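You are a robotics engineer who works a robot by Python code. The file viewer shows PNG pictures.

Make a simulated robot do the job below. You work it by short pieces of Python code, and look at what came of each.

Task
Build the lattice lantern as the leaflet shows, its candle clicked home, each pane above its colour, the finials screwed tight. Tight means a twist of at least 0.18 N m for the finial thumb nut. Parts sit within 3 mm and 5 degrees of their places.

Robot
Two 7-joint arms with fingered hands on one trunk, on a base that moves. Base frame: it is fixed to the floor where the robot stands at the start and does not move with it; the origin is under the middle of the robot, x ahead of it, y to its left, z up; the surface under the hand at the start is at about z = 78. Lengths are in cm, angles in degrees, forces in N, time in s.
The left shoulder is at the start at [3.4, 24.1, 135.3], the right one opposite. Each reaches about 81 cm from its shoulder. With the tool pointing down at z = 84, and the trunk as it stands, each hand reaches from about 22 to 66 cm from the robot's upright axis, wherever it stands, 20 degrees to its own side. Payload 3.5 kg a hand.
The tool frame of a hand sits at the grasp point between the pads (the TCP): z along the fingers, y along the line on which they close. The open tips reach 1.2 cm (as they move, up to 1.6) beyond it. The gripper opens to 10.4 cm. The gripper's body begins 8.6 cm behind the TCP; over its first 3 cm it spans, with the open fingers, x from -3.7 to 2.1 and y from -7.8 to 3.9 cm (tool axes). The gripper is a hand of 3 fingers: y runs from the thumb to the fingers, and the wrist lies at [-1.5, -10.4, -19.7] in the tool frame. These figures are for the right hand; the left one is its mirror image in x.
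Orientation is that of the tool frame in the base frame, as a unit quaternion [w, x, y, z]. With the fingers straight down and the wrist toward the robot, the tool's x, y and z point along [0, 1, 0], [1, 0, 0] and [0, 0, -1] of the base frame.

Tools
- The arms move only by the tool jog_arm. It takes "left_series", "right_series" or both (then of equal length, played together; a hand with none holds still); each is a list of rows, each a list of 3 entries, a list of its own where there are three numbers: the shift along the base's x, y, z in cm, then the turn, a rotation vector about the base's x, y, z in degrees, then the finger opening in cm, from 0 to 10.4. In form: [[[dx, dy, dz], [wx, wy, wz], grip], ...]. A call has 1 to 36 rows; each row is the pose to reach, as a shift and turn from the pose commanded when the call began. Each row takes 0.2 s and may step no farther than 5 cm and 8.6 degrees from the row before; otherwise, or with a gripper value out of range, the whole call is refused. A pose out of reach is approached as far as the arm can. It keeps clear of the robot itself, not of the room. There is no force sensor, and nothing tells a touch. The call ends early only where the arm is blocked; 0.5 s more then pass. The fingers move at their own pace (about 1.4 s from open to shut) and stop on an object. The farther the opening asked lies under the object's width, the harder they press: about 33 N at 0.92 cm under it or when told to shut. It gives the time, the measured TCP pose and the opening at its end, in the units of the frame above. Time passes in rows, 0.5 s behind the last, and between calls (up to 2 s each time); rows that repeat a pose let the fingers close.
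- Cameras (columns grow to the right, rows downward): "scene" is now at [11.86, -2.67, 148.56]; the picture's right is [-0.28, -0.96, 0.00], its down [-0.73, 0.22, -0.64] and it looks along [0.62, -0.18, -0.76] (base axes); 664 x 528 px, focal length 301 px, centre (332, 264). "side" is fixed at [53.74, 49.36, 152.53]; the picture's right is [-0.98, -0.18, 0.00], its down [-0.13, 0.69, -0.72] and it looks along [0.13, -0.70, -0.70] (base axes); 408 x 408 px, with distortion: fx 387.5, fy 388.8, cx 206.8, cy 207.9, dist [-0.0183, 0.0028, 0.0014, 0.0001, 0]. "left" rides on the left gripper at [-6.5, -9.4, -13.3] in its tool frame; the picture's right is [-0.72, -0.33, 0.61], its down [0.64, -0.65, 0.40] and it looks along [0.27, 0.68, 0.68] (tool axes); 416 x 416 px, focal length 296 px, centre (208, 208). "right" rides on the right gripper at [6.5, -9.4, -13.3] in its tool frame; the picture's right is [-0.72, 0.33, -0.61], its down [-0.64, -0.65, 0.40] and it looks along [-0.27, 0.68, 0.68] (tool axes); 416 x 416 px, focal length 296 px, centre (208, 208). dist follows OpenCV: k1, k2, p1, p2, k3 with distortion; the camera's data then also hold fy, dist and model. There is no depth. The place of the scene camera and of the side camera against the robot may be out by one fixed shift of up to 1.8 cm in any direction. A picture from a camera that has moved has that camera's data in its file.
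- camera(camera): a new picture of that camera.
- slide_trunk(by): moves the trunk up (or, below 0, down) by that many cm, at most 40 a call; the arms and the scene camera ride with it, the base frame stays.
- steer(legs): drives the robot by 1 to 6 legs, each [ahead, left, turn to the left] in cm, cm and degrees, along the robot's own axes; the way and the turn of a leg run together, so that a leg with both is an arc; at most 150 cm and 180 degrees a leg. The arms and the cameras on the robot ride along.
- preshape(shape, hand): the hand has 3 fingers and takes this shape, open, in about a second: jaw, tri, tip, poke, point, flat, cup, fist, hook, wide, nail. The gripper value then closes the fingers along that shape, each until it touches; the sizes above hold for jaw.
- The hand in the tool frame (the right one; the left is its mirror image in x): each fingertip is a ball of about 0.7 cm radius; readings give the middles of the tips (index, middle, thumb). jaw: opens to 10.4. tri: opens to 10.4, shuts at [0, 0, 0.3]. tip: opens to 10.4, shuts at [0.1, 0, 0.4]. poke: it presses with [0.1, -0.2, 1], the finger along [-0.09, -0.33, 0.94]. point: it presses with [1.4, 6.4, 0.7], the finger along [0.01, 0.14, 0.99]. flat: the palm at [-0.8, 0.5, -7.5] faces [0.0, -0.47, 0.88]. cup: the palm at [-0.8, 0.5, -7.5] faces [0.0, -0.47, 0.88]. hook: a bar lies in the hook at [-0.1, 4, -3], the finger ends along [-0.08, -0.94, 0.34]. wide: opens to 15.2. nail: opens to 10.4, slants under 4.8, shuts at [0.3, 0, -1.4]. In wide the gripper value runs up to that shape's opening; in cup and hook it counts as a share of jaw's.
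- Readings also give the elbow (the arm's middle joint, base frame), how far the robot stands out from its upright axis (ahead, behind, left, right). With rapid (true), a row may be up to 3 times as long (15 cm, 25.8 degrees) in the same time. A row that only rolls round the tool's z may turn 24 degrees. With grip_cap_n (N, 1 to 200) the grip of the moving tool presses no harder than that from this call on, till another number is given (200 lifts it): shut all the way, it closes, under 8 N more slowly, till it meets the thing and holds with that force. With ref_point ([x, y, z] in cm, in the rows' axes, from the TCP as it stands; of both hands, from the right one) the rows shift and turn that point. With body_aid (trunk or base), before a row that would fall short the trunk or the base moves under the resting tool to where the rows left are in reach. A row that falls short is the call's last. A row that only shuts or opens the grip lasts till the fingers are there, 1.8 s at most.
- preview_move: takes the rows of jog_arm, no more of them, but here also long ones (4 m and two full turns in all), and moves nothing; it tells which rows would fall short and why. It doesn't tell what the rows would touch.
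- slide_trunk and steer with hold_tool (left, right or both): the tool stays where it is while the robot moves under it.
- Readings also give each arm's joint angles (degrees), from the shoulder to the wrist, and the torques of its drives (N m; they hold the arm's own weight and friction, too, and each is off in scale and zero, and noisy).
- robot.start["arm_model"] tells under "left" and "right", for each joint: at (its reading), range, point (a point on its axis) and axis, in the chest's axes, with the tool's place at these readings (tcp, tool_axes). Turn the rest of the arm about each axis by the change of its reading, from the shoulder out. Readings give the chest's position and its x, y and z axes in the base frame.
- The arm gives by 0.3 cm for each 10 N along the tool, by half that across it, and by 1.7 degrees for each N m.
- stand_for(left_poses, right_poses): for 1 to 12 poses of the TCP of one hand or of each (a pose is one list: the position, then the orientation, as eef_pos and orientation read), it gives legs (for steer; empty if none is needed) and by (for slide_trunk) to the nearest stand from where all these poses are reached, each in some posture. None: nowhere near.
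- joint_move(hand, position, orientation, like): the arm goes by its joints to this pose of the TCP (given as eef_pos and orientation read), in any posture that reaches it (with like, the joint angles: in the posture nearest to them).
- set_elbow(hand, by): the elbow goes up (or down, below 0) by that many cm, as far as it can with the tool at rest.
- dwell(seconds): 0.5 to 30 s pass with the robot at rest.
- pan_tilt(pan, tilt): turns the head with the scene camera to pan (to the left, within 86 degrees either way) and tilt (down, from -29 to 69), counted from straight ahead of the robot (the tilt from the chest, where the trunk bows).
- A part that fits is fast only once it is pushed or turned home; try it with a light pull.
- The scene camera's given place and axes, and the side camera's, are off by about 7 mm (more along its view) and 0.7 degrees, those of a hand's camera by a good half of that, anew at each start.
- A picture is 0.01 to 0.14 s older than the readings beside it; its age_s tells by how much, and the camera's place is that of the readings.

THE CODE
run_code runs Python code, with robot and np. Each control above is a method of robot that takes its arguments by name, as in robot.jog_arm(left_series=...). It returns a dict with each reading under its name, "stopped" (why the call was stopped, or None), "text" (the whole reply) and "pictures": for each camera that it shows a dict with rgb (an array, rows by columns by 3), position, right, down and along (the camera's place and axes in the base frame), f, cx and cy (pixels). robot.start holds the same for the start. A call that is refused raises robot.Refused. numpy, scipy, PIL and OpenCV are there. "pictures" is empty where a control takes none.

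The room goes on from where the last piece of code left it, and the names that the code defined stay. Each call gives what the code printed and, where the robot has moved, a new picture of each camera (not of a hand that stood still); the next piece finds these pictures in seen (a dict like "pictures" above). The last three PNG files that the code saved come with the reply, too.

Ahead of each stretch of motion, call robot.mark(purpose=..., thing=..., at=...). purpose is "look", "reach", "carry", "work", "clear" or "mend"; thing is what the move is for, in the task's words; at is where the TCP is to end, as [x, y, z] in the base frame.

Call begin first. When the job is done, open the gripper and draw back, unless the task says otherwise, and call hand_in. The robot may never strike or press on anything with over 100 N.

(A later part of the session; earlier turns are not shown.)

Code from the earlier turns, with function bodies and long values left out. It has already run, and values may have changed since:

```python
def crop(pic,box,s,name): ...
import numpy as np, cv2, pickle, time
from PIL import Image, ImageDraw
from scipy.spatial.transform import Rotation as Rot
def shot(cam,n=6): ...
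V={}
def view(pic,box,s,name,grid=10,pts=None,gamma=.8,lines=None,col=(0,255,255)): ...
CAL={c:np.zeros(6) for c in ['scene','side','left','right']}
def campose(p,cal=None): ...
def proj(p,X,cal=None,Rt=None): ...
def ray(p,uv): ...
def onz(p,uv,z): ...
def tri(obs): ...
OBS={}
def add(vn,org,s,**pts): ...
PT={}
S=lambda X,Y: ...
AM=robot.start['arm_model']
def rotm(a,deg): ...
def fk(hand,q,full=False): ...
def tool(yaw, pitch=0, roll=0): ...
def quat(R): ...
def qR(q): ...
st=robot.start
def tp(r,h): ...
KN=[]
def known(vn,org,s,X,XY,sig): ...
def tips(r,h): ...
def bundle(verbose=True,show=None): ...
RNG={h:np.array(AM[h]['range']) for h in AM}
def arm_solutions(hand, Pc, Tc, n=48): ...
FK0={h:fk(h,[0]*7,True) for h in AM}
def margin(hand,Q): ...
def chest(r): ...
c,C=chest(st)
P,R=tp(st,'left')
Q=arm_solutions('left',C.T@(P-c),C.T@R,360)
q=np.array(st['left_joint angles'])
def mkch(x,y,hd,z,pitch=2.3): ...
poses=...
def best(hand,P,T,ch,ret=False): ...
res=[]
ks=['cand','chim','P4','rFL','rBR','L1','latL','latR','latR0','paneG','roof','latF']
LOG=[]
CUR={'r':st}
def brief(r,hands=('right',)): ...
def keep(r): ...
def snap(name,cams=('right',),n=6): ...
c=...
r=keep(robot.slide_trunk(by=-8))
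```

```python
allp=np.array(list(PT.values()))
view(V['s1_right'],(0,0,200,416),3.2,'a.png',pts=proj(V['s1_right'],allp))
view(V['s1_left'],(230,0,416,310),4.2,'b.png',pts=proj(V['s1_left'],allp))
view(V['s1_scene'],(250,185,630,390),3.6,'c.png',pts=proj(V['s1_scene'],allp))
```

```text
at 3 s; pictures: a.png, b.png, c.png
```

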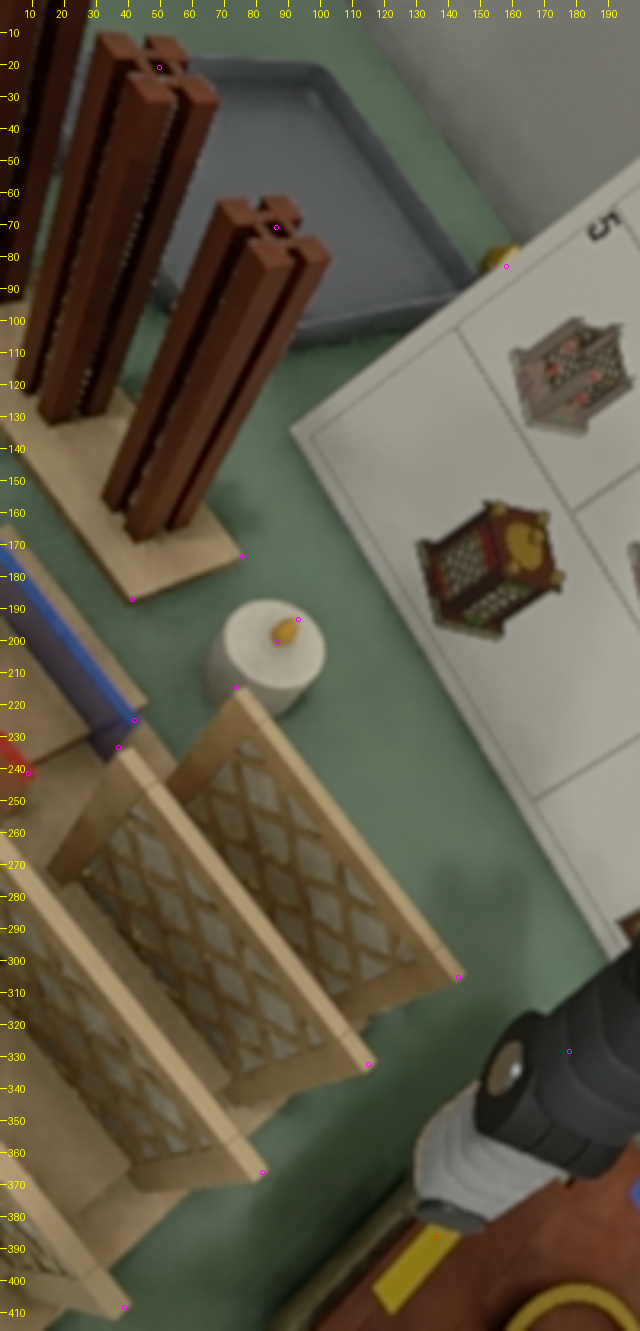

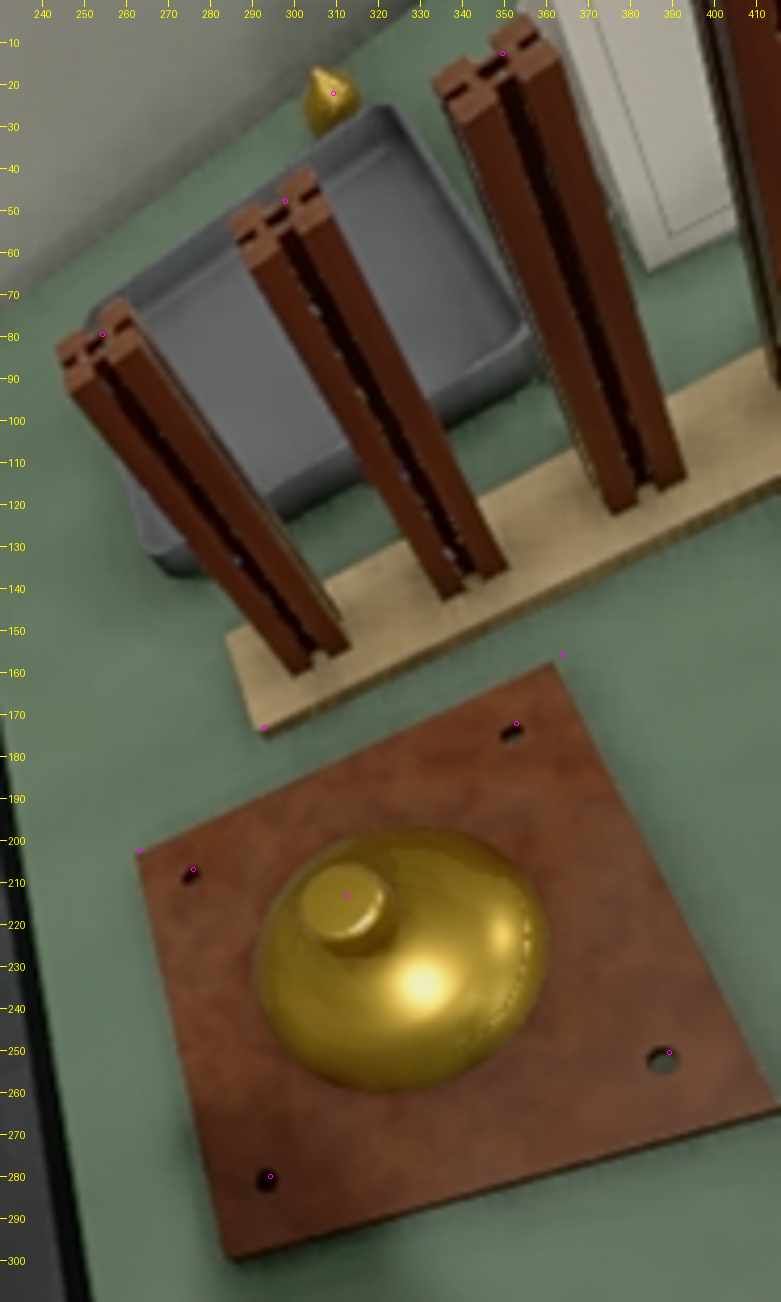

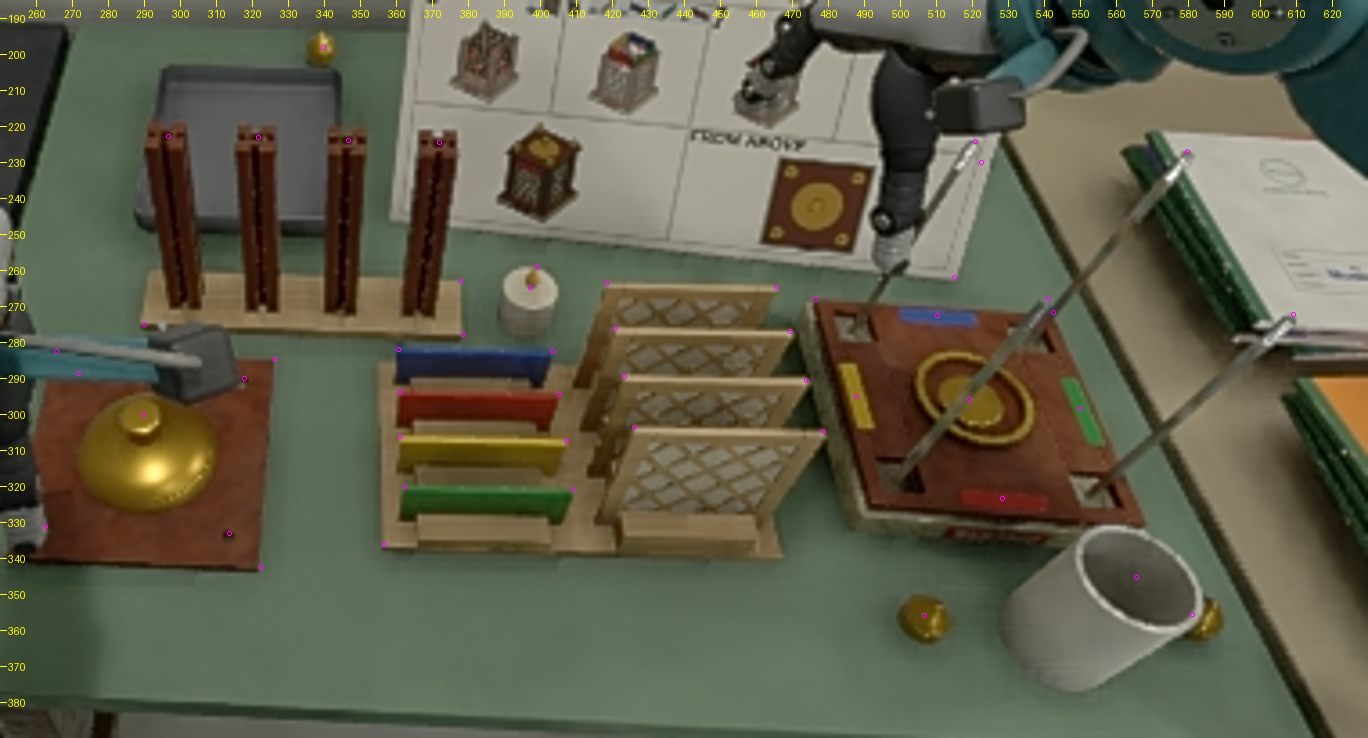

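```python
src=r'''
from scipy.ndimage import map_coordinates, gaussian_filter
PAR={};PRI={}
def setp(name,val,sig,mean=None):
    val=np.atleast_1d(np.array(val,float)); PAR[name]=val.copy()
    PRI[name]=((val if mean is None else np.atleast_1d(np.array(mean,float))).copy(),np.broadcast_to(np.array(sig,float),val.shape).copy())
def Rz(d):
    c,s=np.cos(np.radians(d)),np.sin(np.radians(d)); return np.array([[c,-s,0],[s,c,0],[0,0,1.]])
def Rv(v): return Rot.from_rotvec(np.radians(v)).as_matrix()
def seg(a,b,n):
    a=np.array(a,float);b=np.array(b,float); t=((np.arange(n)+.5)/n)[:,None]
    if n>1: t=0.06+0.88*t
    return a+(b-a)*t,np.tile((b-a)/np.linalg.norm(b-a),(n,1))
def circ(c,r,n=32):
    a=np.arange(n)*2*np.pi/n
    return np.array(c,float)+r*np.c_[np.cos(a),np.sin(a),0*a],np.c_[-np.sin(a),np.cos(a),0*a]
def sil(c,r,z0,z1,cam,n):
    d=cam[:2]-np.array(c[:2]); D=np.linalg.norm(d); a0=np.arctan2(d[1],d[0]); b=np.arccos(min(1,r/D)); o=[]
    for a in (a0+b,a0-b):
        x,y=c[0]+r*np.cos(a),c[1]+r*np.sin(a); o.append(seg([x,y,z0],[x,y,z1],n))
    return o
def rect(cx,cy,hx,hy,z,nx,ny):
    return [seg([cx-hx,cy+s*hy,z],[cx+hx,cy+s*hy,z],nx) for s in(-1,1) if nx]+[seg([cx+s*hx,cy-hy,z],[cx+s*hx,cy+hy,z],ny) for s in(-1,1) if ny]
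CORN=[(1,1),(1,-1),(-1,1),(-1,-1)]
# shapes: local frame, return edges, solids
def sh_base(d,cam):
    a,hp,hs,md,ml,mw,ro,ri,rh,dr,dh,rr,rt,sd_=d; E=rect(0,0,hp,hp,0,16,16); S=[('b',[0,0,-1.5-sd_/2],[hp,hp,1.5])]
    for s in(-1,1): E+=rect(s*md,0,mw,ml,0,1,6)+rect(0,s*md,ml,mw,0,6,1)
    for sx,sy in CORN:
        E+=rect(sx*a,sy*a,hs,hs,0,3,3)+sil([sx*a,sy*a],rr,.8,rt-.3,cam,20); S.append(('c',[sx*a,sy*a],rr,0,rt))
    E+=[circ([0,0,rh],ro),circ([0,0,rh],ri),circ([0,0,dh],dr,24)]
    return E,S
def sh_post(d,cam):
    w,g,gd,b,H=d; E=[];S=[('b',[0,0,H/2],[gd,gd,H/2])]
    for sx,sy in CORN:
        S.append(('b',[sx*(w+g)/2,sy*(w+g)/2,H/2],[(w-g)/2,(w-g)/2,H/2]))
        for x,y in ((w,w),(w,g),(g,w)): E.append(seg([sx*x,sy*y,0],[sx*x,sy*y,H],14))
        for z in (0,H): E+=[seg([sx*w,sy*g,z],[sx*w,sy*w,z],2),seg([sx*g,sy*w,z],[sx*w,sy*w,z],2)]
        E+=[seg([sx*g,sy*gd,H],[sx*g,sy*w,H],1),seg([sx*gd,sy*g,H],[sx*w,sy*g,H],1)]
    E+=rect(0,0,b,b,H,1,1)+rect(0,0,gd,gd,H,1,1)
    return E,S
def sh_plate(d,cam):
    t,w,H=d; n=max(4,int(H*1.2)); E=rect(0,0,t,w,H,1,14)+rect(0,0,t,w,0,1,14)
    for sx,sy in CORN: E.append(seg([sx*t,sy*w,0],[sx*t,sy*w,H],12 if H>6 else 5))
    return E,[('b',[0,0,H/2],[t,w,H/2])]
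def sh_board(d,cam):
    a,b=d; return rect(0,0,a,b,0,8,16),[('b',[0,0,-.25],[a,b,.25])]
def sh_block(d,cam):
    a,b,H=d; return [],[('b',[0,0,H/2],[a,b,H/2])]
def sh_cand(d,cam):
    r,H=d; return [circ([0,0,H],r),circ([0,0,0],r)]+sil([0,0],r,0,H,cam,5),[('c',[0,0],r,0,H),('c',[0,0],.45,H,H+1.8)]
def sh_chim(d,cam):
    r,ri,H=d; return [circ([0,0,H],r),circ([0,0,H],ri),circ([0,0,0],r)]+sil([0,0],r,0,H,cam,10),[('c',[0,0],r,0,H)]
def sh_roof(d,cam):
    h,t,a,hr,kr,kt,dr=d; E=rect(0,0,h,h,t,16,16)+[circ([sx*a,sy*a,t],hr,12) for sx,sy in CORN]+[circ([0,0,kt],kr,16)]
    return E,[('b',[0,0,t/2],[h,h,t/2]),('c',[0,0],kr,t,kt),('c',[0,0],dr*.85,t,t+1.5)]
SH=dict(base=sh_base,post=sh_post,lat=sh_plate,pane=sh_plate,rack=sh_board,pboard=sh_board,cand=sh_cand,chim=sh_chim,roof=sh_roof,blkL=sh_block,blkP=sh_block)
OBJ={}  # name -> dict(shape, frame ('w' or hand), z (param name or None))
def addobj(name,shape,pose,sig,frame='w',z=None):
    OBJ[name]=dict(shape=shape,frame=frame,z=z); setp(name,pose,sig)
R0T=np.array([[0,1,0],[1,0,0],[0,0,-1.]]).T
def handpose(vn,hand,par=None):
    par=par or PAR; p=V[vn]; P,R=tp(p['r'],hand)
    k='adj_%s_%.2f'%(hand,p['r']['time'])
    if hand in p.get('fine',{}): P,R=p['fine'][hand]
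    if k in par: P=P+par[k][:3]; R=Rv(par[k][3:])@R
    return P,R
def objpose(name,vn=None,par=None,PR=None):
    par=par or PAR; o=OBJ[name]; q=par[name]; t=q[:3].copy()
    if o['z']:
        for zz in o['z'].split('+'):
            if ':' in zz: k,i=zz.split(':'); t[2]+=par[k][int(i)]
            else: t[2]+=par[zz][0]
    R=Rz(q[3])@Rv([q[4],q[5],0])
    if o['frame']!='w':
        P,T=PR if PR is not None else handpose(vn,o['frame'],par); G=T@R0T.T
        if 'gz' in o: t=t-R@np.array([0,0,o['gz']])
        return G@R,P+G@t
    return R,t
def adjkey(vn):
    p=V[vn]; return None if p['cam']=='side' else 'adj_%s_%.2f'%(p['cam'],p['r']['time'])
def vcam(vn,par=None):
    par=par or PAR; p=V[vn]; R,t=campose(p,par['cal_'+p['cam']]); k=adjkey(vn)
    if k and k in par:
        c=np.array(p['r'][p['cam']+'_eef_pos']) if p['cam']!='scene' else t
        A=Rv(par[k][3:]); R=A@R; t=c+A@(t-c)+par[k][:3]
    return R,t
def vproj(vn,X,par=None): return proj(V[vn],X,Rt=vcam(vn,par))
def vray(vn,uv):
    p=V[vn]; R0,t0=campose(p); t,d=ray(p,uv); R,t=vcam(vn); return t,R@R0.T@d
def vonz(vn,uv,z):
    t,d=vray(vn,uv); return t+d*(z-t[2])/d[2]
def vtri(obs):
    A=np.zeros((3,3));b=np.zeros(3)
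    for vn,uv in obs:
        t,d=vray(vn,uv); M=np.eye(3)-np.outer(d,d); A+=M;b+=M@t
    return np.linalg.solve(A,b)
def opts(name,vn,campos,par=None,full=False):
    par=par or PAR; R,t=objpose(name,vn,par); s=OBJ[name]['shape']
    E,S=SH[s](par['d_'+s],R.T@(campos-t))
    if not E: X=np.zeros((0,3));T=X
    else: X=np.vstack([e[0] for e in E])@R.T+t; T=np.vstack([e[1] for e in E])@R.T
    return (X,T,[(R,t,s_) for s_ in S]) if full else X
def handcaps(r,hand):
    P,R=tp(r,hand); m=1 if hand=='right' else -1; f=np.array(r[hand+'_fingertips']); C=[]
    W=lambda v:P+R@np.array(v,float); M=lambda v:W([m*v[0],v[1],v[2]])
    for i,kx in ((0,1.0),(1,-1.4)):
        tip=f[i]; kn=np.array([m*kx,2.9,-7.2]); pip=np.array([(tip[0]+m*kx)/2,3.4+tip[1]*.5,-3.2-tip[1]*.15]); dip=np.array([tip[0],tip[1]+1.0,tip[2]-1.7])
        C+=[(W(tip),W(dip),.85),(W(dip),W(pip),1.0),(W(pip),W(kn),1.1)]
    tb=np.array([m*1.0,-3.0,-9.5]); mid=(tb+f[2])/2+np.array([0,-.3,0])
    C+=[(W(f[2]),W(mid),1.05),(W(mid),W(tb),1.75)]
    for x in (-1.8,.5): C.append((M([x,2.2,-8.3]),M([x,-5,-13.5]),1.9))
    C+=[(M([-1.5,-6.2,-14.5]),M([-1.5,-10.4,-19.7]),4.0),(M([-5,-10.4,-19.7]),M([2,-10.4,-19.7]),4.3)]
    return C,[(M([6.5,-9.6,-13.5]),M([7.2,-11.3,-15.2]),1.7),(M([6.5,-10,-14.5]),M([0,-7,-15]),1.0),(M([-1.5,-10.4,-19.7]),np.array(r[hand+'_elbow']),5.5),(np.array(r[hand+'_elbow']),np.array(r['chest position'])+np.array(r['chest axes']).T@np.array([2,-24*m,0]),6.5)]
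def segdist(p0,p1,a,b):
    # distances between segments p0->p1 (n) and a->b
    d1=p1-p0; d2=b-a; r=p0-a; A=(d1*d1).sum(-1)+1e-9; e=d2@d2; f=r@d2; c=(d1*r).sum(-1); B=d1@d2
    s=np.clip((B*f-c*e)/(A*e-B*B+1e-9),0,1); t=np.clip((B*s+f)/e,0,1); s=np.clip((B*t-c)/A,0,1)
    return np.linalg.norm(r+d1*s[:,None]-t[:,None]*d2,axis=1)
def hidden(X,cam,solids,caps,eps=.03):
    h=np.zeros(len(X),bool)
    for R,t,s in solids:
        o=R.T@(cam-t); D=(X-cam)@R; D[np.abs(D)<1e-9]=1e-9
        if s[0]=='b':
            c=np.array(s[1]);hh=np.array(s[2])-eps; t1=(c-hh-o)/D;t2=(c+hh-o)/D
            lo=np.minimum(t1,t2).max(1);hi=np.maximum(t1,t2).min(1)
        else:
            oo=o[:2]-np.array(s[1]); a=(D[:,:2]**2).sum(1); b=D[:,:2]@oo; disc=b*b-a*(oo@oo-(s[2]-eps)**2); sq=np.sqrt(np.maximum(disc,0))
            z1=(s[3]+eps-o[2])/D[:,2];z2=(s[4]-eps-o[2])/D[:,2]
            lo=np.maximum((-b-sq)/a,np.minimum(z1,z2));hi=np.where(disc>0,np.minimum((-b+sq)/a,np.maximum(z1,z2)),-1)
        h|=(lo<hi)&(lo<1)&(hi>0)
    for a,b,r in caps: h|=segdist(np.tile(cam,(len(X),1)),X,a,b)<r
    return h
SC={} # view -> object list
def visible(vn,names=None):
    p=V[vn]; R,t=vcam(vn); D={n:opts(n,vn,t,full=True) for n in SC[vn]}; sol=sum([d[2] for d in D.values()],[]); caps=[]
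    for h in('left','right'):
        a,b=handcaps(p['r'],h); caps+=a[:-2] if p['cam']==h else a+b
    out={}; Hh,Ww=p['rgb'].shape[:2]
    for n,(X,T,_) in D.items():
        if len(X)==0 or (names and n not in names): continue
        uv=proj(p,X,Rt=(R,t)); ok=(((X-t)@R[:,2])>3)&(uv[:,0]>5)&(uv[:,1]>5)&(uv[:,0]<Ww-5)&(uv[:,1]<Hh-5)
        i=np.where(ok)[0]
        if len(i)==0: continue
        i=i[~hidden(X[i],t,sol,caps)]
        if len(i)==0: continue
        d=proj(p,X[i]+.01*T[i],Rt=(R,t))-uv[i]; d/=np.linalg.norm(d,axis=1)[:,None]
        out[n]=(i,uv[i],d)
    return out
def measure(vn,rng,names=None,thr=5):
    p=V[vn]; im=p['rgb'].astype(float); out={}; vis=visible(vn)
    if not vis: return out
    UV=np.vstack([v[1] for v in vis.values()]); DD=np.vstack([v[2] for v in vis.values()])
    from scipy.ndimage import spline_filter
    if 'sp' not in p: p['sp']=[spline_filter(im[...,c],3) for c in range(3)]
    for n,(i,uv,d) in vis.items():
        if names and n not in names: continue
        nn=np.c_[-d[:,1],d[:,0]]; s=np.arange(-rng-1,rng+1.01,.125)
        G=uv[:,None,None]+s[None,:,None,None]*nn[:,None,None]+np.array([-1,0,1.])[None,None,:,None]*d[:,None,None]
        pr=np.stack([map_coordinates(p['sp'][c],[G[...,1]-.5,G[...,0]-.5],order=3,prefilter=False,mode='nearest').mean(2) for c in range(3)],-1)
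        g=np.linalg.norm(pr[:,8:]-pr[:,:-8],axis=-1); ss=s[4:-4]
        pk=(g[:,1:-1]>g[:,:-2])&(g[:,1:-1]>=g[:,2:]); sc=np.where(pk,g[:,1:-1]**.7*np.exp(-.5*(ss[1:-1]/(rng*.55))**2),0)
        j=sc.argmax(1)+1; ar=np.arange(len(i)); a,b,c=g[ar,j-1],g[ar,j],g[ar,j+1]
        off=ss[j]+.125*.5*(a-c)/(a-2*b+c-1e-9); ok=(sc.max(1)>0)&(b>thr)
        # drop or weaken samples with a close parallel neighbour edge
        dv=UV[None]-uv[:,None]; dn=np.abs((dv*nn[:,None]).sum(-1)); dt=np.abs((dv*d[:,None]).sum(-1)); par_=np.abs(d@DD.T)>.9
        near=np.where(par_&(dt<4)&(dn>.25),dn,9).min(1)
        w=np.minimum(1,b/25)*np.where(near<1.3,.25,np.where(near<2.2,.6,1))
        if ok.any(): out[n]=(i[ok],(uv+off[:,None]*nn)[ok],nn[ok],w[ok])
    return out
def deps(n,vn):
    o=OBJ[n]; k=[n,'d_'+o['shape']]
    if o['z']: k+=[z.split(':')[0] for z in o['z'].split('+')]
    if o['frame']!='w': k.append('adj_%s_%.2f'%(o['frame'],V[vn]['r']['time']))
    return list(dict.fromkeys(k))
def addview(vn,objs):
    SC[vn]=list(objs); k=adjkey(vn)
    if k and k not in PAR: setp(k,np.zeros(6),[.05]*3+[.1]*3)
PO=[] # point observations: (view, obj or None, local point or fn, uv, sigma)
def fit(views,free=None,rngs=(3,2,1.5),names=None,its=2,sig=.45,verbose=True,cov=False):
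    for rng in rngs:
        M={vn:measure(vn,rng,names) for vn in views}
        po=[o for o in PO if o[0] in views]
        used=[]
        for vn in views:
            used+=['cal_'+V[vn]['cam'],adjkey(vn)]
            for n in M[vn]: used+=deps(n,vn)
        for o in po:
            if o[1]: used+=deps(o[1],o[0])
        ks=[k for k in dict.fromkeys(used) if k in PAR and (free is None or free(k))]
        off={};N=0
        for k in ks: off[k]=N;N+=len(PAR[k])
        for it in range(its):
            A=np.zeros((N,N));b=np.zeros(N); stat={}
            for k in ks:
                sl=slice(off[k],off[k]+len(PAR[k])); A[sl,sl]+=np.diag(1/PRI[k][1]**2); b[sl]+=(PAR[k]-PRI[k][0])/PRI[k][1]**2
            def acc(f,keys,w,c):
                r0=f(None); J=[];ix=[]
                for k in dict.fromkeys(keys):
                    if k not in off: continue
                    for j in range(len(PAR[k])):
                        if PRI[k][1][j]<1e-3: continue
                        PAR[k][j]+=1e-3; J.append((f(k)-r0)/1e-3); PAR[k][j]-=1e-3; ix.append(off[k]+j)
                if ix:
                    J=np.array(J).T; W=w/(1+(r0/c)**2); A[np.ix_(ix,ix)]+=J.T@(J*W[:,None]); b[ix]+=J.T@(W*r0)
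                return r0
            for vn in views:
                p=V[vn]; Rt=vcam(vn); ck=['cal_'+p['cam'],adjkey(vn)]
                for n,(i,m,nn,w) in M[vn].items():
                    X0=opts(n,vn,Rt[1])[i]; dk=deps(n,vn)
                    def f(k): return ((proj(p,opts(n,vn,Rt[1])[i] if k in dk else X0,Rt=vcam(vn) if k in ck else Rt)-m)*nn).sum(1)
                    r0=acc(f,dk+ck,w/sig**2/3,max(.4,rng*.25)); stat.setdefault(vn,[]).append(r0)
            for vn,n,X,uv,sg in po:
                def f(k):
                    Y=np.array(X(PAR) if callable(X) else X,float)
                    if n: R,t=objpose(n,vn); Y=R@Y+t
                    return vproj(vn,Y)-uv
                acc(f,['cal_'+V[vn]['cam'],adjkey(vn)]+(deps(n,vn) if n else []),np.ones(2)/sg**2,3*sg)
            dx=-np.linalg.solve(A,b)
            for k in ks: PAR[k]+=dx[off[k]:off[k]+len(PAR[k])]
    for c in CAL: CAL[c]=PAR['cal_'+c].copy()
    Cv=np.sqrt(np.diag(np.linalg.inv(A)))
    for k in ks: SD[k]=Cv[off[k]:off[k]+len(PAR[k])]
    if verbose: print({vn:(len(np.concatenate(s)),round(float(np.median(np.abs(np.concatenate(s)))),2)) for vn,s in stat.items()})
SD={}
def pp(*ks):
    for k in ks: print(k,np.round(PAR[k],3).tolist(),'+-',np.round(SD.get(k,0),2).tolist())
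def over(vn,box,s,name,names=None,pts=None,gamma=.8,show=True):
    L=[]
    if show:
        for n,(i,uv,d) in visible(vn,names).items(): L+=[[u-.6*t,u+.6*t] for u,t in zip(uv,d)]
    return view(V[vn],box,s,name,lines=L,pts=pts,gamma=gamma)
def tile(ims,name):
    W=sum(i.width for i in ims); H=max(i.height for i in ims); o=Image.new('RGB',(W,H)); x=0
    for i in ims: o.paste(i,(x,0)); x+=i.width
    o.save(name)
'''
open('fitlib.py','w').write(src); exec(src)
for c,sg in {'scene':[1.2,1.2,1.4,.7,.7,.7],'side':[1.2,1.2,1.4,.7,.7,.7],'left':[.3,.3,.4,.35,.35,.35],'right':[.3,.3,.4,.35,.35,.35]}.items(): setp('cal_'+c,CAL[c],sg,np.zeros(6))
setp('zt',78.2,.5); setp('zr',.55,.15); setp('zp',.55,.15)
setp('d_base',[5.75,7.85,1.17,6.9,2.45,.5,3.15,2.7,.7,1.7,.3,.21,17.1,.7],[.2,.3,.2,.3,.3,.2,.3,.3,.3,.3,.3,.05,.4,1e-4])
setp('d_post',[1.07,.3,.55,.37,16.2],[.1,.08,.08,.08,.4]); setp('d_lat',[.22,5.1,11.05],[.06,.2,.3]); setp('d_pane',[.22,5.05,4.0],[.06,.2,.3])
setp('d_rack',[6.7,12.3],.5); setp('d_pboard',[2.4,11.4],.5); setp('d_cand',[1.8,3.3],.3); setp('d_chim',[2.6,2.35,8],.3); setp('d_roof',[7.7,.6,5.75,.38,1.1,5.0,4.4],[.3,.15,.2,.1,.2,.3,1e-4])
setp('d_blkL',[6.3,3.8,2.4],1e-4); setp('d_blkP',[6.3,3.8,1.6],1e-4)
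F=[1,1,1e-4,3,1e-4,1e-4]
addobj('base','base',[56.92,-39.6,81.15,-12,0,0],[1,1,.5,3,1e-4,1e-4])
for i in range(1,5): addobj('P%d'%i,'post',[*PT['P%d'%i][:2],0,-10.8,0,0],[1,1,1e-4,3,.2,.2],z='zt+zp')
for i in range(1,5): addobj('L%d'%i,'lat',[*((PT['L%dl'%i]+PT['L%dr'%i])/2)[:2],0,-8.7,0,0],[1,1,1e-4,3,1e-4,1.],z='zt+zr')
for c in 'GYRB': addobj('p'+c,'pane',[*((PT[c+'l']+PT[c+'r'])/2)[:2],0,-9.2,0,0],[1,1,1e-4,3,1e-4,1.],z='zt+zr')
addobj('cand','cand',[70.04,-14.15,0,0,0,0],[1,1,1e-4,1e-4,1e-4,1e-4],z='zt')
addobj('chim','chim',[42.57,-38.42,0,0,0,0],[1,1,1e-4,1e-4,1e-4,1e-4],z='zt')
addobj('roof','roof',[62.25,13.2,0,-10.7,0,0],F,z='zt')
addobj('pboard','pboard',[73.0,1.53,0,-10.8,0,0],F,z='zt+zp')
addobj('rack','rack',[58.3,-13.75,0,-9,0,0],F,z='zt+zr')
addobj('blkL','blkL',[57.3,-19.7,0,-9,0,0],1e-4,z='zt+zr'); addobj('blkP','blkP',[59.4,-7.7,0,-9,0,0],1e-4,z='zt+zr')
WORLD=list(OBJ)
VS=['s0_scene','s0_side','s0_left','s0_right','s1_scene','s1_side','s1_left','s1_right']
for vn in VS: addview(vn,WORLD)
over('s0_right',(0,120,250,400),4.5,'a.png'); over('s1_right',(0,0,200,416),3.2,'b.png'); over('s0_left',(160,70,416,315),5,'c.png')
```

```text
at 3 s; pictures: a.png, b.png, c.png
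```

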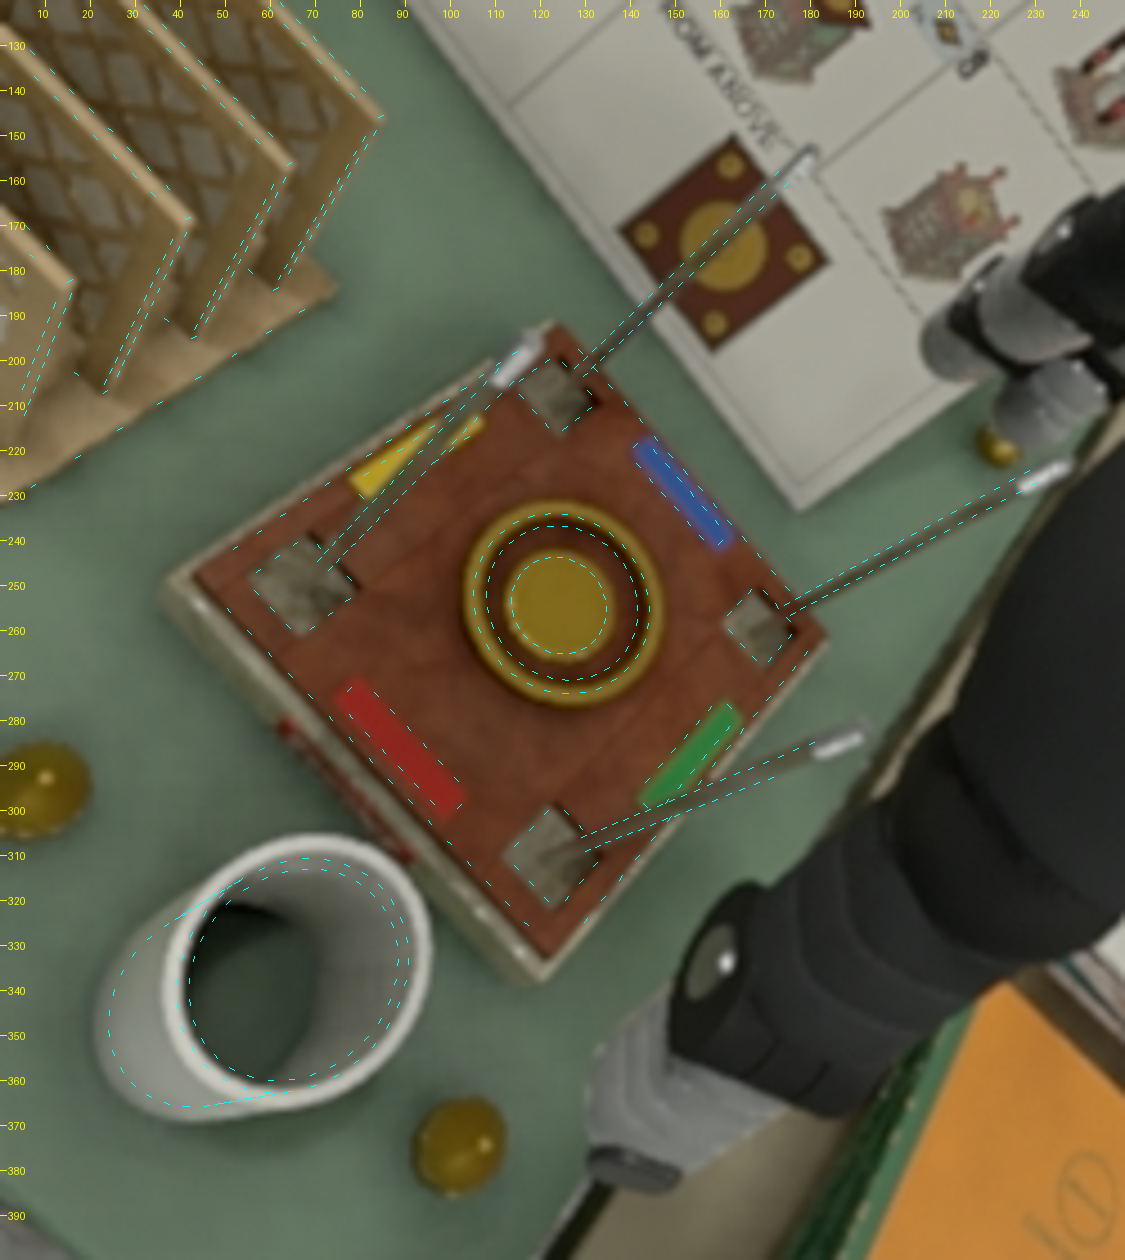

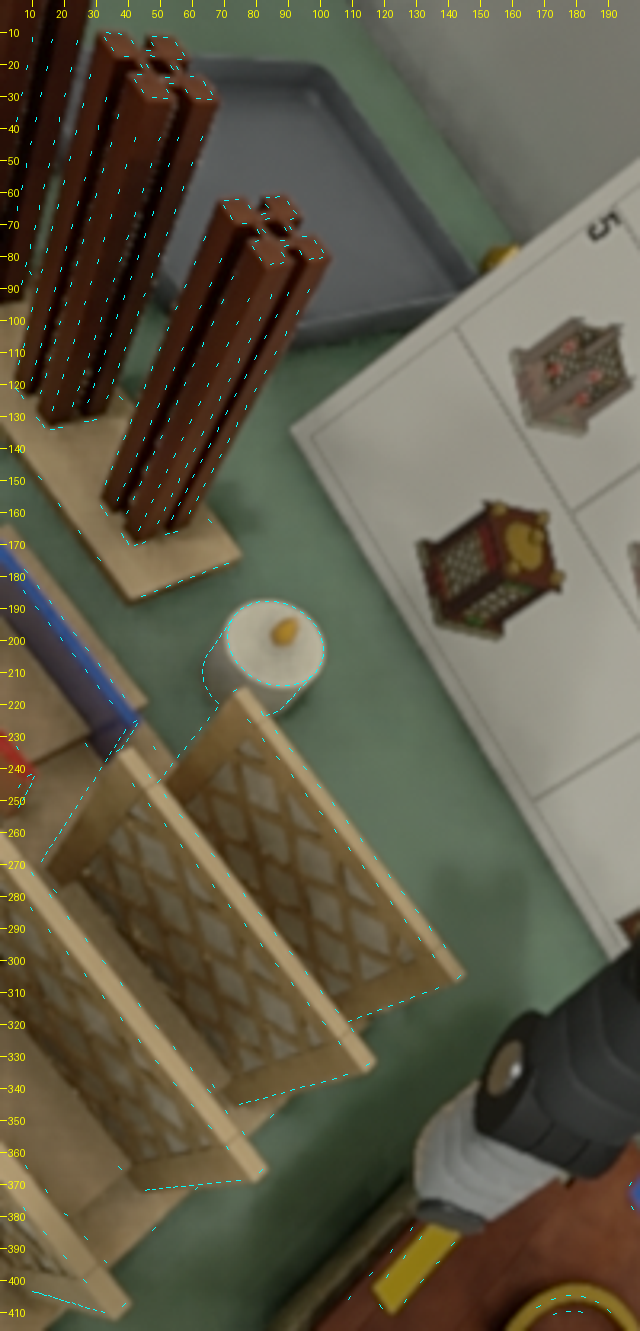

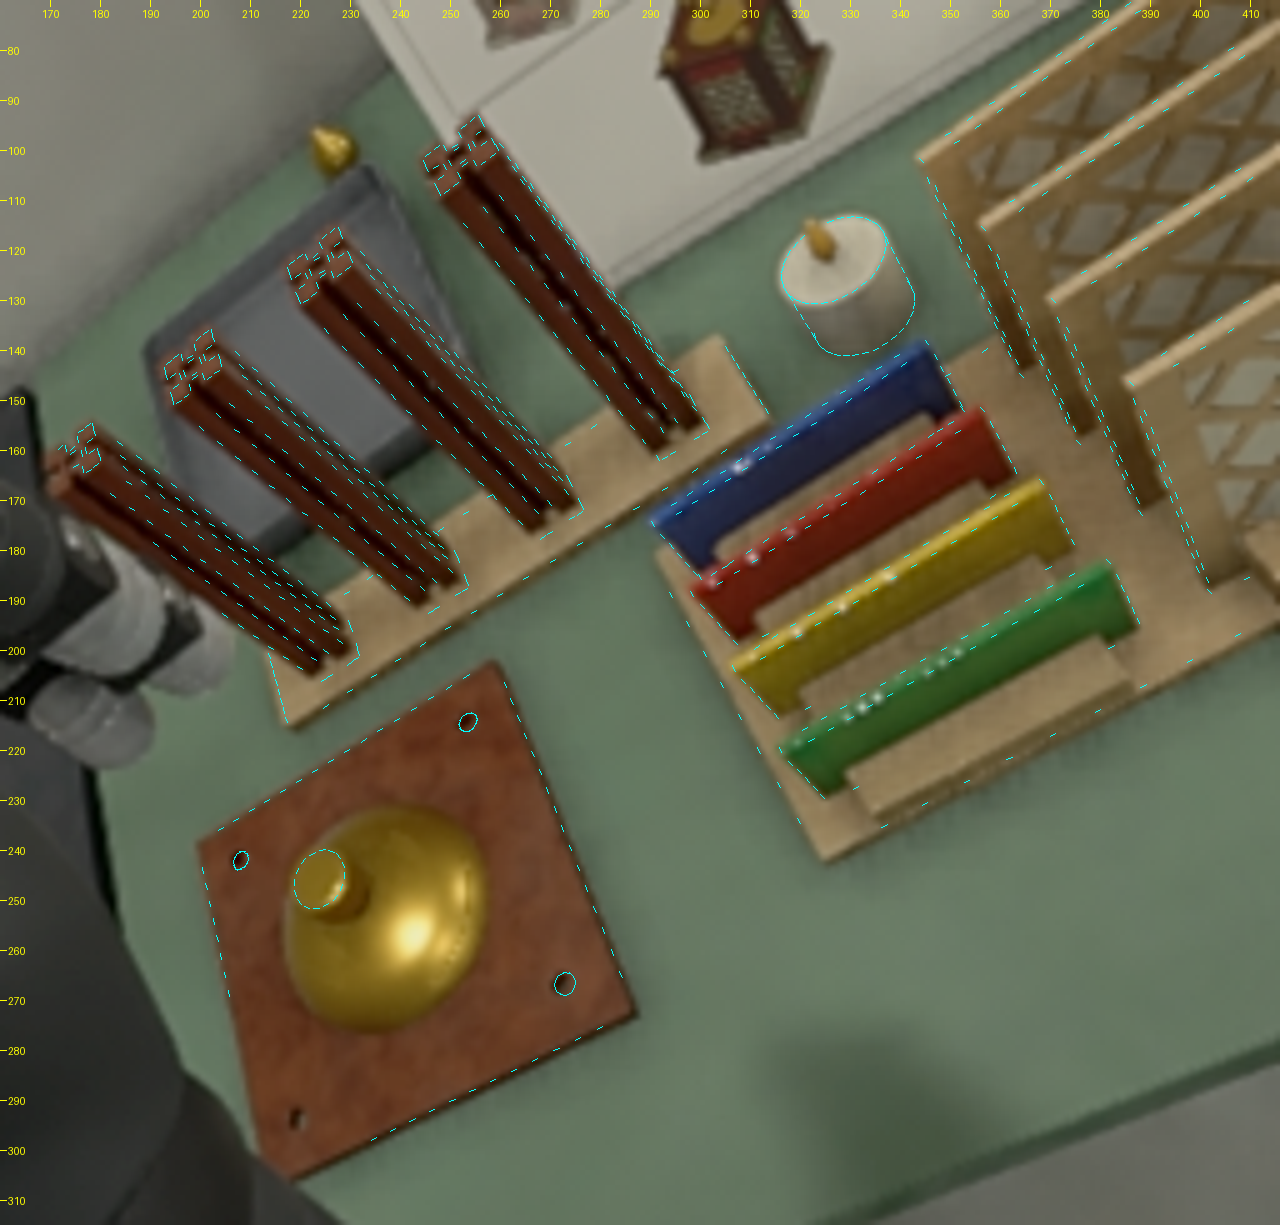

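```python
setp('d_base',[5.75,7.95,1.15,6.9,2.45,.5,3.55,3.05,.7,1.85,.3,.22,17.1,.7],[.2,.3,.2,.3,.3,.2,.3,.3,.3,.3,.3,.05,.4,1e-4])
setp('d_chim',[2.9,2.6,8],.3); setp('d_lat',[.22,5.15,11.0],[.06,.2,.3]); setp('d_rack',[6.7,12.1],.5)
def tipPO(vn,hand,i,uv,sg):
    def X(par):
        P,R=handpose(vn,hand,par); return P+R@np.array(V[vn]['r'][hand+'_fingertips'][i])
    PO.append((vn,None,X,np.array(uv,float),sg))
PO.clear()
spec=[('left',2),('left',1),('right',2),('right',0),('right',2),('right',0),('left',2),('right',0),('right',1),('right',2),('left',0),('left',1),('left',2)]
for (vn,Xk,uv,sg),(h,i) in zip(KN,spec): tipPO(vn,h,i,uv,sg*1.3)
for vn in ['s0_scene','s0_side','s0_right']:
    for k,(sx,sy) in zip(['rBL','rBR','rFL','rFR'],CORN):
        PO.append((vn,'base',(lambda sx,sy:(lambda par:[sx*par['d_base'][0],sy*par['d_base'][0],par['d_base'][12]]))(sx,sy),OBS[k][vn],.8))
t=time.time(); fit(VS,rngs=(2.5,2,1.5,1.5)); print(time.time()-t)
pp(*PAR)
over('s0_right',(0,120,250,400),4.5,'a.png'); over('s1_right',(0,0,200,416),3.2,'b.png'); over('s1_left',(230,0,416,310),4.2,'c.png')
```

```text
{'s0_scene': (1052, 0.15), 's0_side': (1684, 0.16), 's0_left': (1084, 0.18), 's0_right': (751, 0.14), 's1_scene': (1643, 0.15), 's1_side': (1648, 0.15), 's1_left': (580, 0.21), 's1_right': (629, 0.17)}
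16.482129335403442
cal_scene [-0.6, 0.589, -0.28, -0.558, -0.77, -0.239] +- [0.12, 0.12, 0.11, 0.12, 0.11, 0.11]
cal_side [0.082, 0.56, -1.119, 0.141, 0.115, -0.219] +- [0.16, 0.12, 0.17, 0.07, 0.1, 0.09]
cal_left [0.022, -0.289, -0.626, -0.248, 0.101, 0.071] +- [0.08, 0.08, 0.09, 0.12, 0.11, 0.11]
cal_right [0.408, 0.138, -0.527, -0.158, 0.207, 0.328] +- [0.07, 0.07, 0.1, 0.11, 0.1, 0.1]
zt [78.274] +- [0.13]
zr [0.57] +- [0.07]
zp [0.775] +- [0.07]
d_base [5.769, 7.939, 1.263, 7.043, 2.524, 0.543, 3.514, 3.021, 0.812, 1.891, 0.286, 0.259, 17.093, 0.7] +- [0.01, 0.02, 0.02, 0.02, 0.03, 0.01, 0.02, 0.02, 0.03, 0.03, 0.06, 0.01, 0.07, 0.0]
d_post [1.157, 0.242, 0.618, 0.322, 15.874] +- [0.0, 0.01, 0.02, 0.02, 0.05]
d_lat [0.207, 5.1, 10.943] +- [0.0, 0.01, 0.06]
d_pane [0.192, 5.061, 3.899] +- [0.01, 0.02, 0.06]
d_rack [6.636, 12.157] +- [0.06, 0.03]
d_pboard [2.496, 11.468] +- [0.02, 0.03]
d_cand [1.88, 3.232] +- [0.02, 0.08]
d_chim [3.018, 2.643, 8.241] +- [0.01, 0.01, 0.08]
d_roof [7.74, 0.569, 5.776, 0.343, 1.171, 4.925, 4.4] +- [0.02, 0.07, 0.02, 0.01, 0.04, 0.11, 0.0]
d_blkL [6.3, 3.8, 2.4] +- 0
d_blkP [6.3, 3.8, 1.6] +- 0
base [56.884, -39.521, 81.231, -12.971, 0.0, 0.0] +- [0.09, 0.09, 0.12, 0.12, 0.0, 0.0]
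P1 [71.505, -6.54, 0.0, -9.948, 0.027, -0.11] +- [0.1, 0.07, 0.0, 0.51, 0.1, 0.12]
P2 [72.529, -1.053, 0.0, -10.688, 0.052, -0.07] +- [0.1, 0.07, 0.0, 0.52, 0.09, 0.11]
P3 [73.548, 4.429, 0.0, -10.066, -0.011, -0.021] +- [0.11, 0.08, 0.0, 0.59, 0.1, 0.13]
P4 [74.58, 9.904, 0.0, -10.343, -0.012, -0.041] +- [0.11, 0.08, 0.0, 0.67, 0.11, 0.13]
L1 [52.298, -18.851, 0.0, -9.636, 0.0, -0.168] +- [0.08, 0.07, 0.0, 0.22, 0.0, 0.21]
L2 [55.646, -19.405, 0.0, -9.512, 0.0, -0.139] +- [0.09, 0.07, 0.0, 0.2, 0.0, 0.25]
L3 [58.971, -19.981, 0.0, -9.546, 0.0, -0.124] +- [0.09, 0.07, 0.0, 0.2, 0.0, 0.26]
L4 [62.273, -20.54, 0.0, -9.507, 0.0, 0.095] +- [0.1, 0.07, 0.0, 0.22, 0.0, 0.34]
pG [54.291, -6.874, 0.0, -9.55, 0.0, 0.037] +- [0.09, 0.07, 0.0, 0.41, 0.0, 0.77]
pY [57.638, -7.416, 0.0, -9.395, 0.0, 0.093] +- [0.1, 0.07, 0.0, 0.42, 0.0, 0.82]
pR [60.98, -7.983, 0.0, -9.739, 0.0, -0.144] +- [0.1, 0.07, 0.0, 0.39, 0.0, 0.77]
pB [64.325, -8.546, 0.0, -9.5, 0.0, -0.395] +- [0.1, 0.07, 0.0, 0.35, 0.0, 0.69]
cand [69.982, -14.07, 0.0, 0.0, 0.0, 0.0] +- [0.1, 0.07, 0.0, 0.0, 0.0, 0.0]
chim [42.606, -38.311, 0.0, 0.0, 0.0, 0.0] +- [0.08, 0.09, 0.0, 0.0, 0.0, 0.0]
roof [62.129, 13.37, 0.0, -10.657, 0.0, 0.0] +- [0.09, 0.08, 0.0, 0.14, 0.0, 0.0]
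pboard [72.973, 1.661, 0.0, -10.591, 0.0, 0.0] +- [0.11, 0.07, 0.0, 0.2, 0.0, 0.0]
rack [58.111, -13.685, 0.0, -9.221, 0.0, 0.0] +- [0.1, 0.07, 0.0, 0.26, 0.0, 0.0]
blkL [57.3, -19.7, 0.0, -9.0, 0.0, 0.0] +- 0
blkP [59.4, -7.7, 0.0, -9.0, 0.0, 0.0] +- 0
adj_scene_0.00 [-0.007, 0.001, -0.0, 0.008, 0.006, -0.004] +- [0.05, 0.05, 0.05, 0.08, 0.08, 0.08]
adj_left_0.00 [-0.004, 0.009, -0.035, 0.033, 0.044, 0.036] +- [0.04, 0.04, 0.04, 0.08, 0.08, 0.08]
adj_right_0.00 [-0.04, 0.001, 0.031, 0.001, 0.013, -0.027] +- [0.04, 0.04, 0.04, 0.08, 0.08, 0.07]
adj_scene_3.40 [0.006, 0.001, 0.0, 0.004, 0.003, 0.018] +- [0.05, 0.05, 0.05, 0.08, 0.08, 0.08]
adj_left_3.40 [-0.01, -0.028, 0.045, -0.02, -0.026, -0.031] +- [0.04, 0.04, 0.04, 0.08, 0.08, 0.08]
adj_right_3.40 [0.006, 0.008, -0.038, 0.018, -0.015, 0.009] +- [0.04, 0.04, 0.04, 0.08, 0.08, 0.07]
at 3 s; pictures: a.png, b.png, c.png
```

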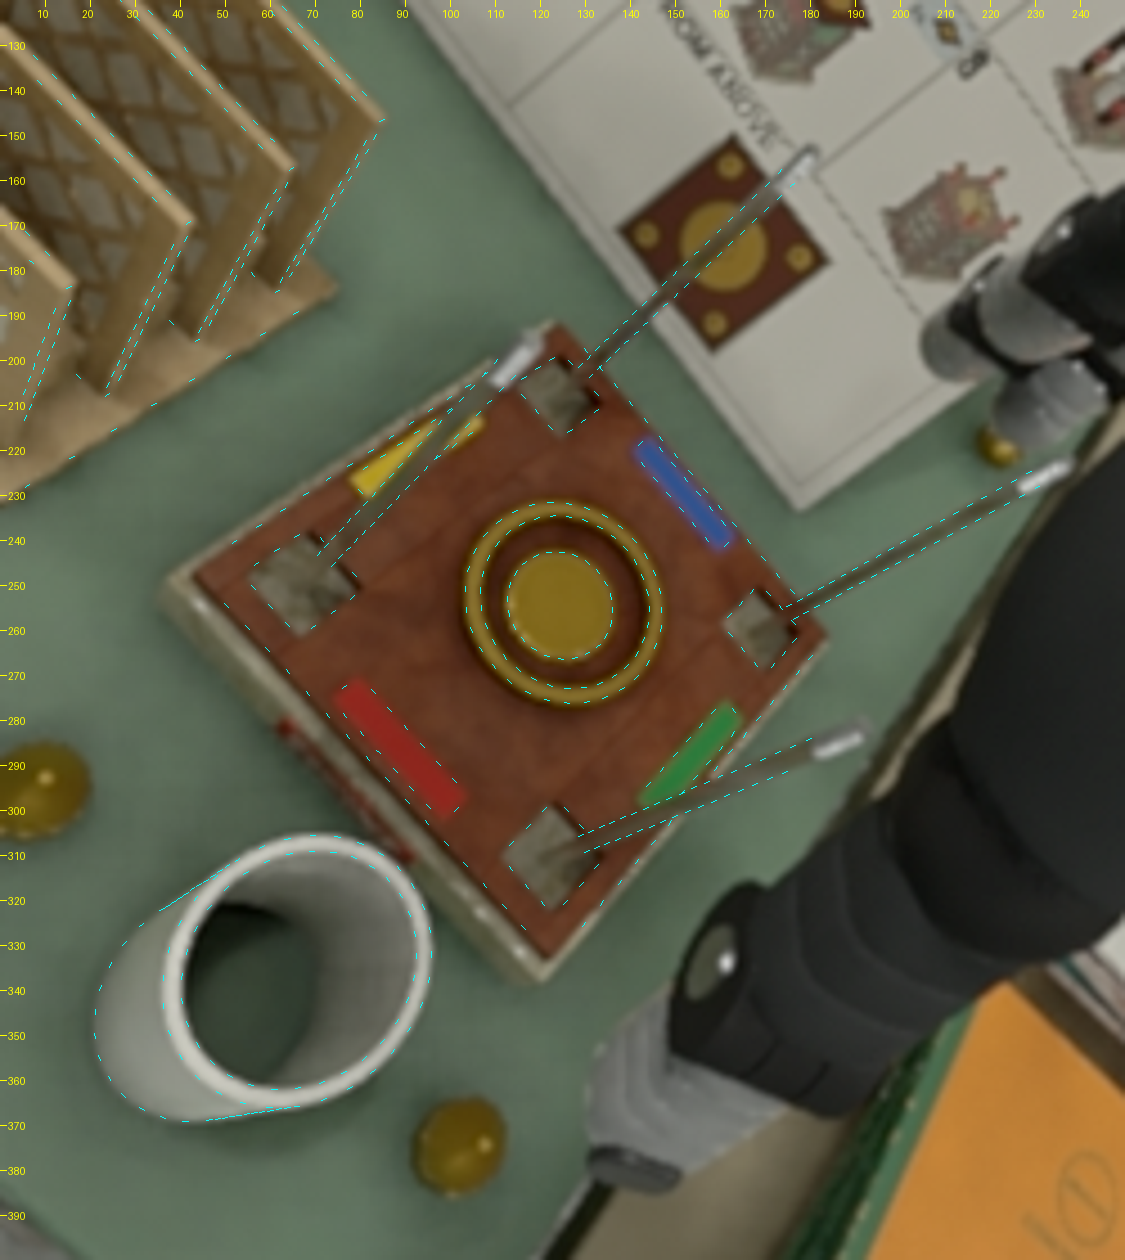

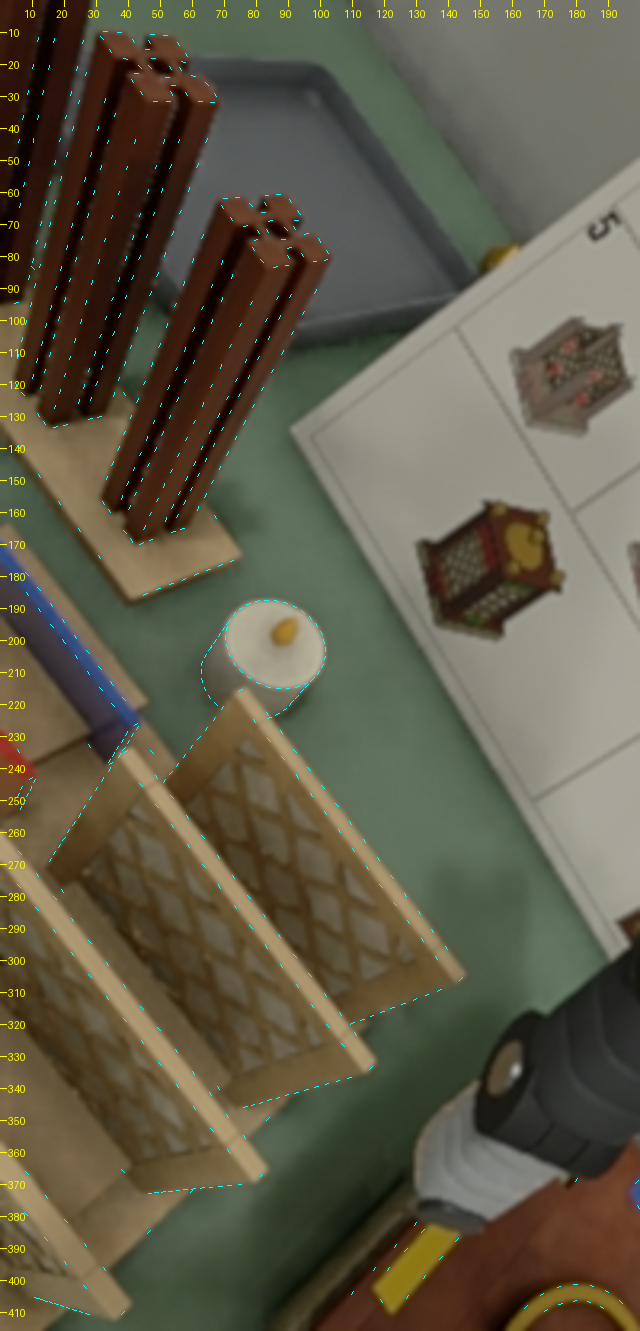

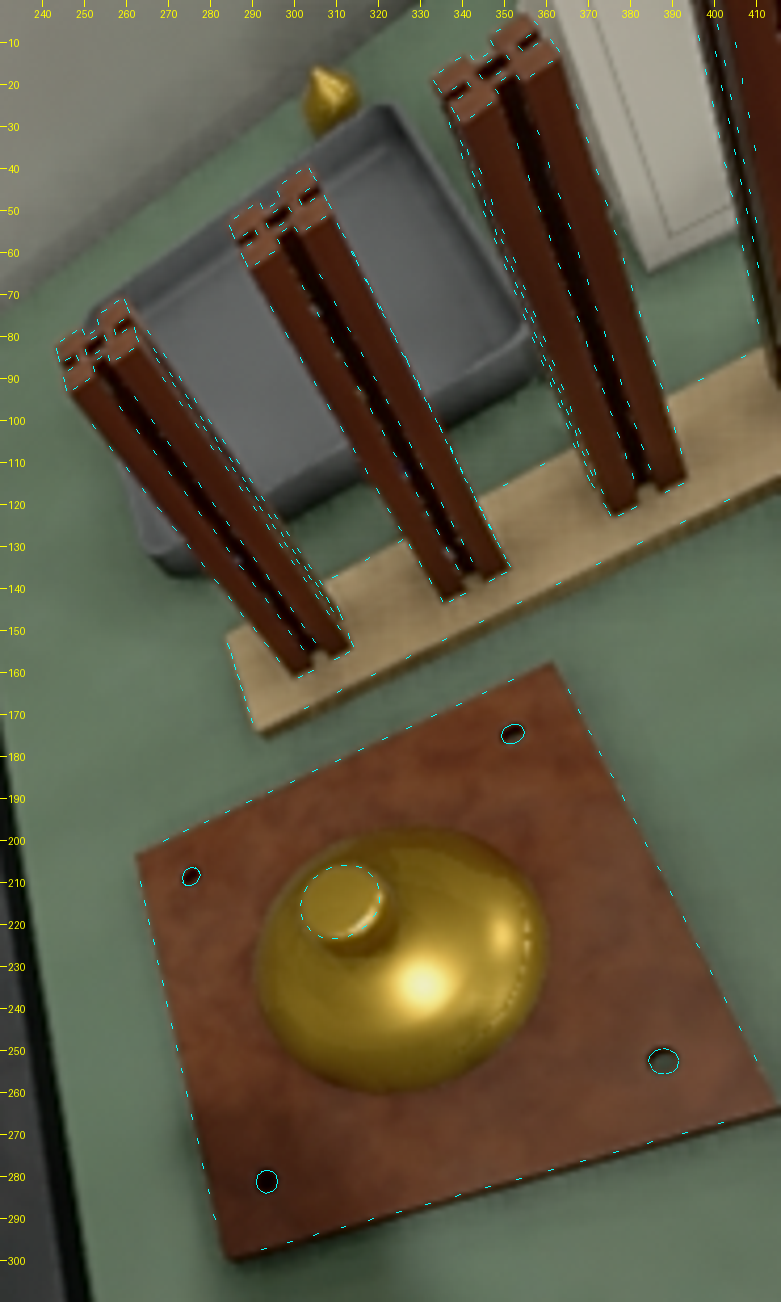

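```python
def wristlines(vn,hand):
    P,R=handpose(vn,hand); m=1 if hand=='right' else -1; L=[]
    a=np.array([0,.633,.774]); e1=np.array([1.,0,0]); e2=np.cross(a,e1); W=np.array([-1.5*m,-10.4,-19.7]); th=np.linspace(0,2*np.pi,40)
    for s,rad in ((5.5,3.2),(7.5,3.2)):
        L.append(vproj(vn,P+(W+s*a+rad*(np.outer(np.cos(th),e1)+np.outer(np.sin(th),e2)))@R.T))
    Rc,tc=vcam('s0_'+hand); P0,R0=handpose('s0_'+hand,hand); Rc=R0.T@Rc; tc=R0.T@(tc-P0)
    for z in (0,-2.6):
        L.append(vproj(vn,P+(tc+np.array([[-1.3,-1.1,z],[1.3,-1.1,z],[1.3,1.1,z],[-1.3,1.1,z],[-1.3,-1.1,z]])@Rc.T)@R.T))
    print(tc)
    return L
a=view(V['s1_side'],(200,30,325,160),8,None,lines=wristlines('s1_side','right'),col=(255,0,0)); a.save('a.png')
view(V['s1_side'],(205,180,408,320),6,'b.png',lines=wristlines('s1_side','left'),col=(255,0,0))
view(V['s1_scene'],(450,120,640,270),6,'c.png',lines=wristlines('s1_scene','right'),col=(255,0,0))
```

```text
[  6.3   -9.56 -13.72]
[ -6.7   -9.62 -13.94]
[  6.3   -9.56 -13.72]
at 3 s; pictures: a.png, b.png, c.png
```

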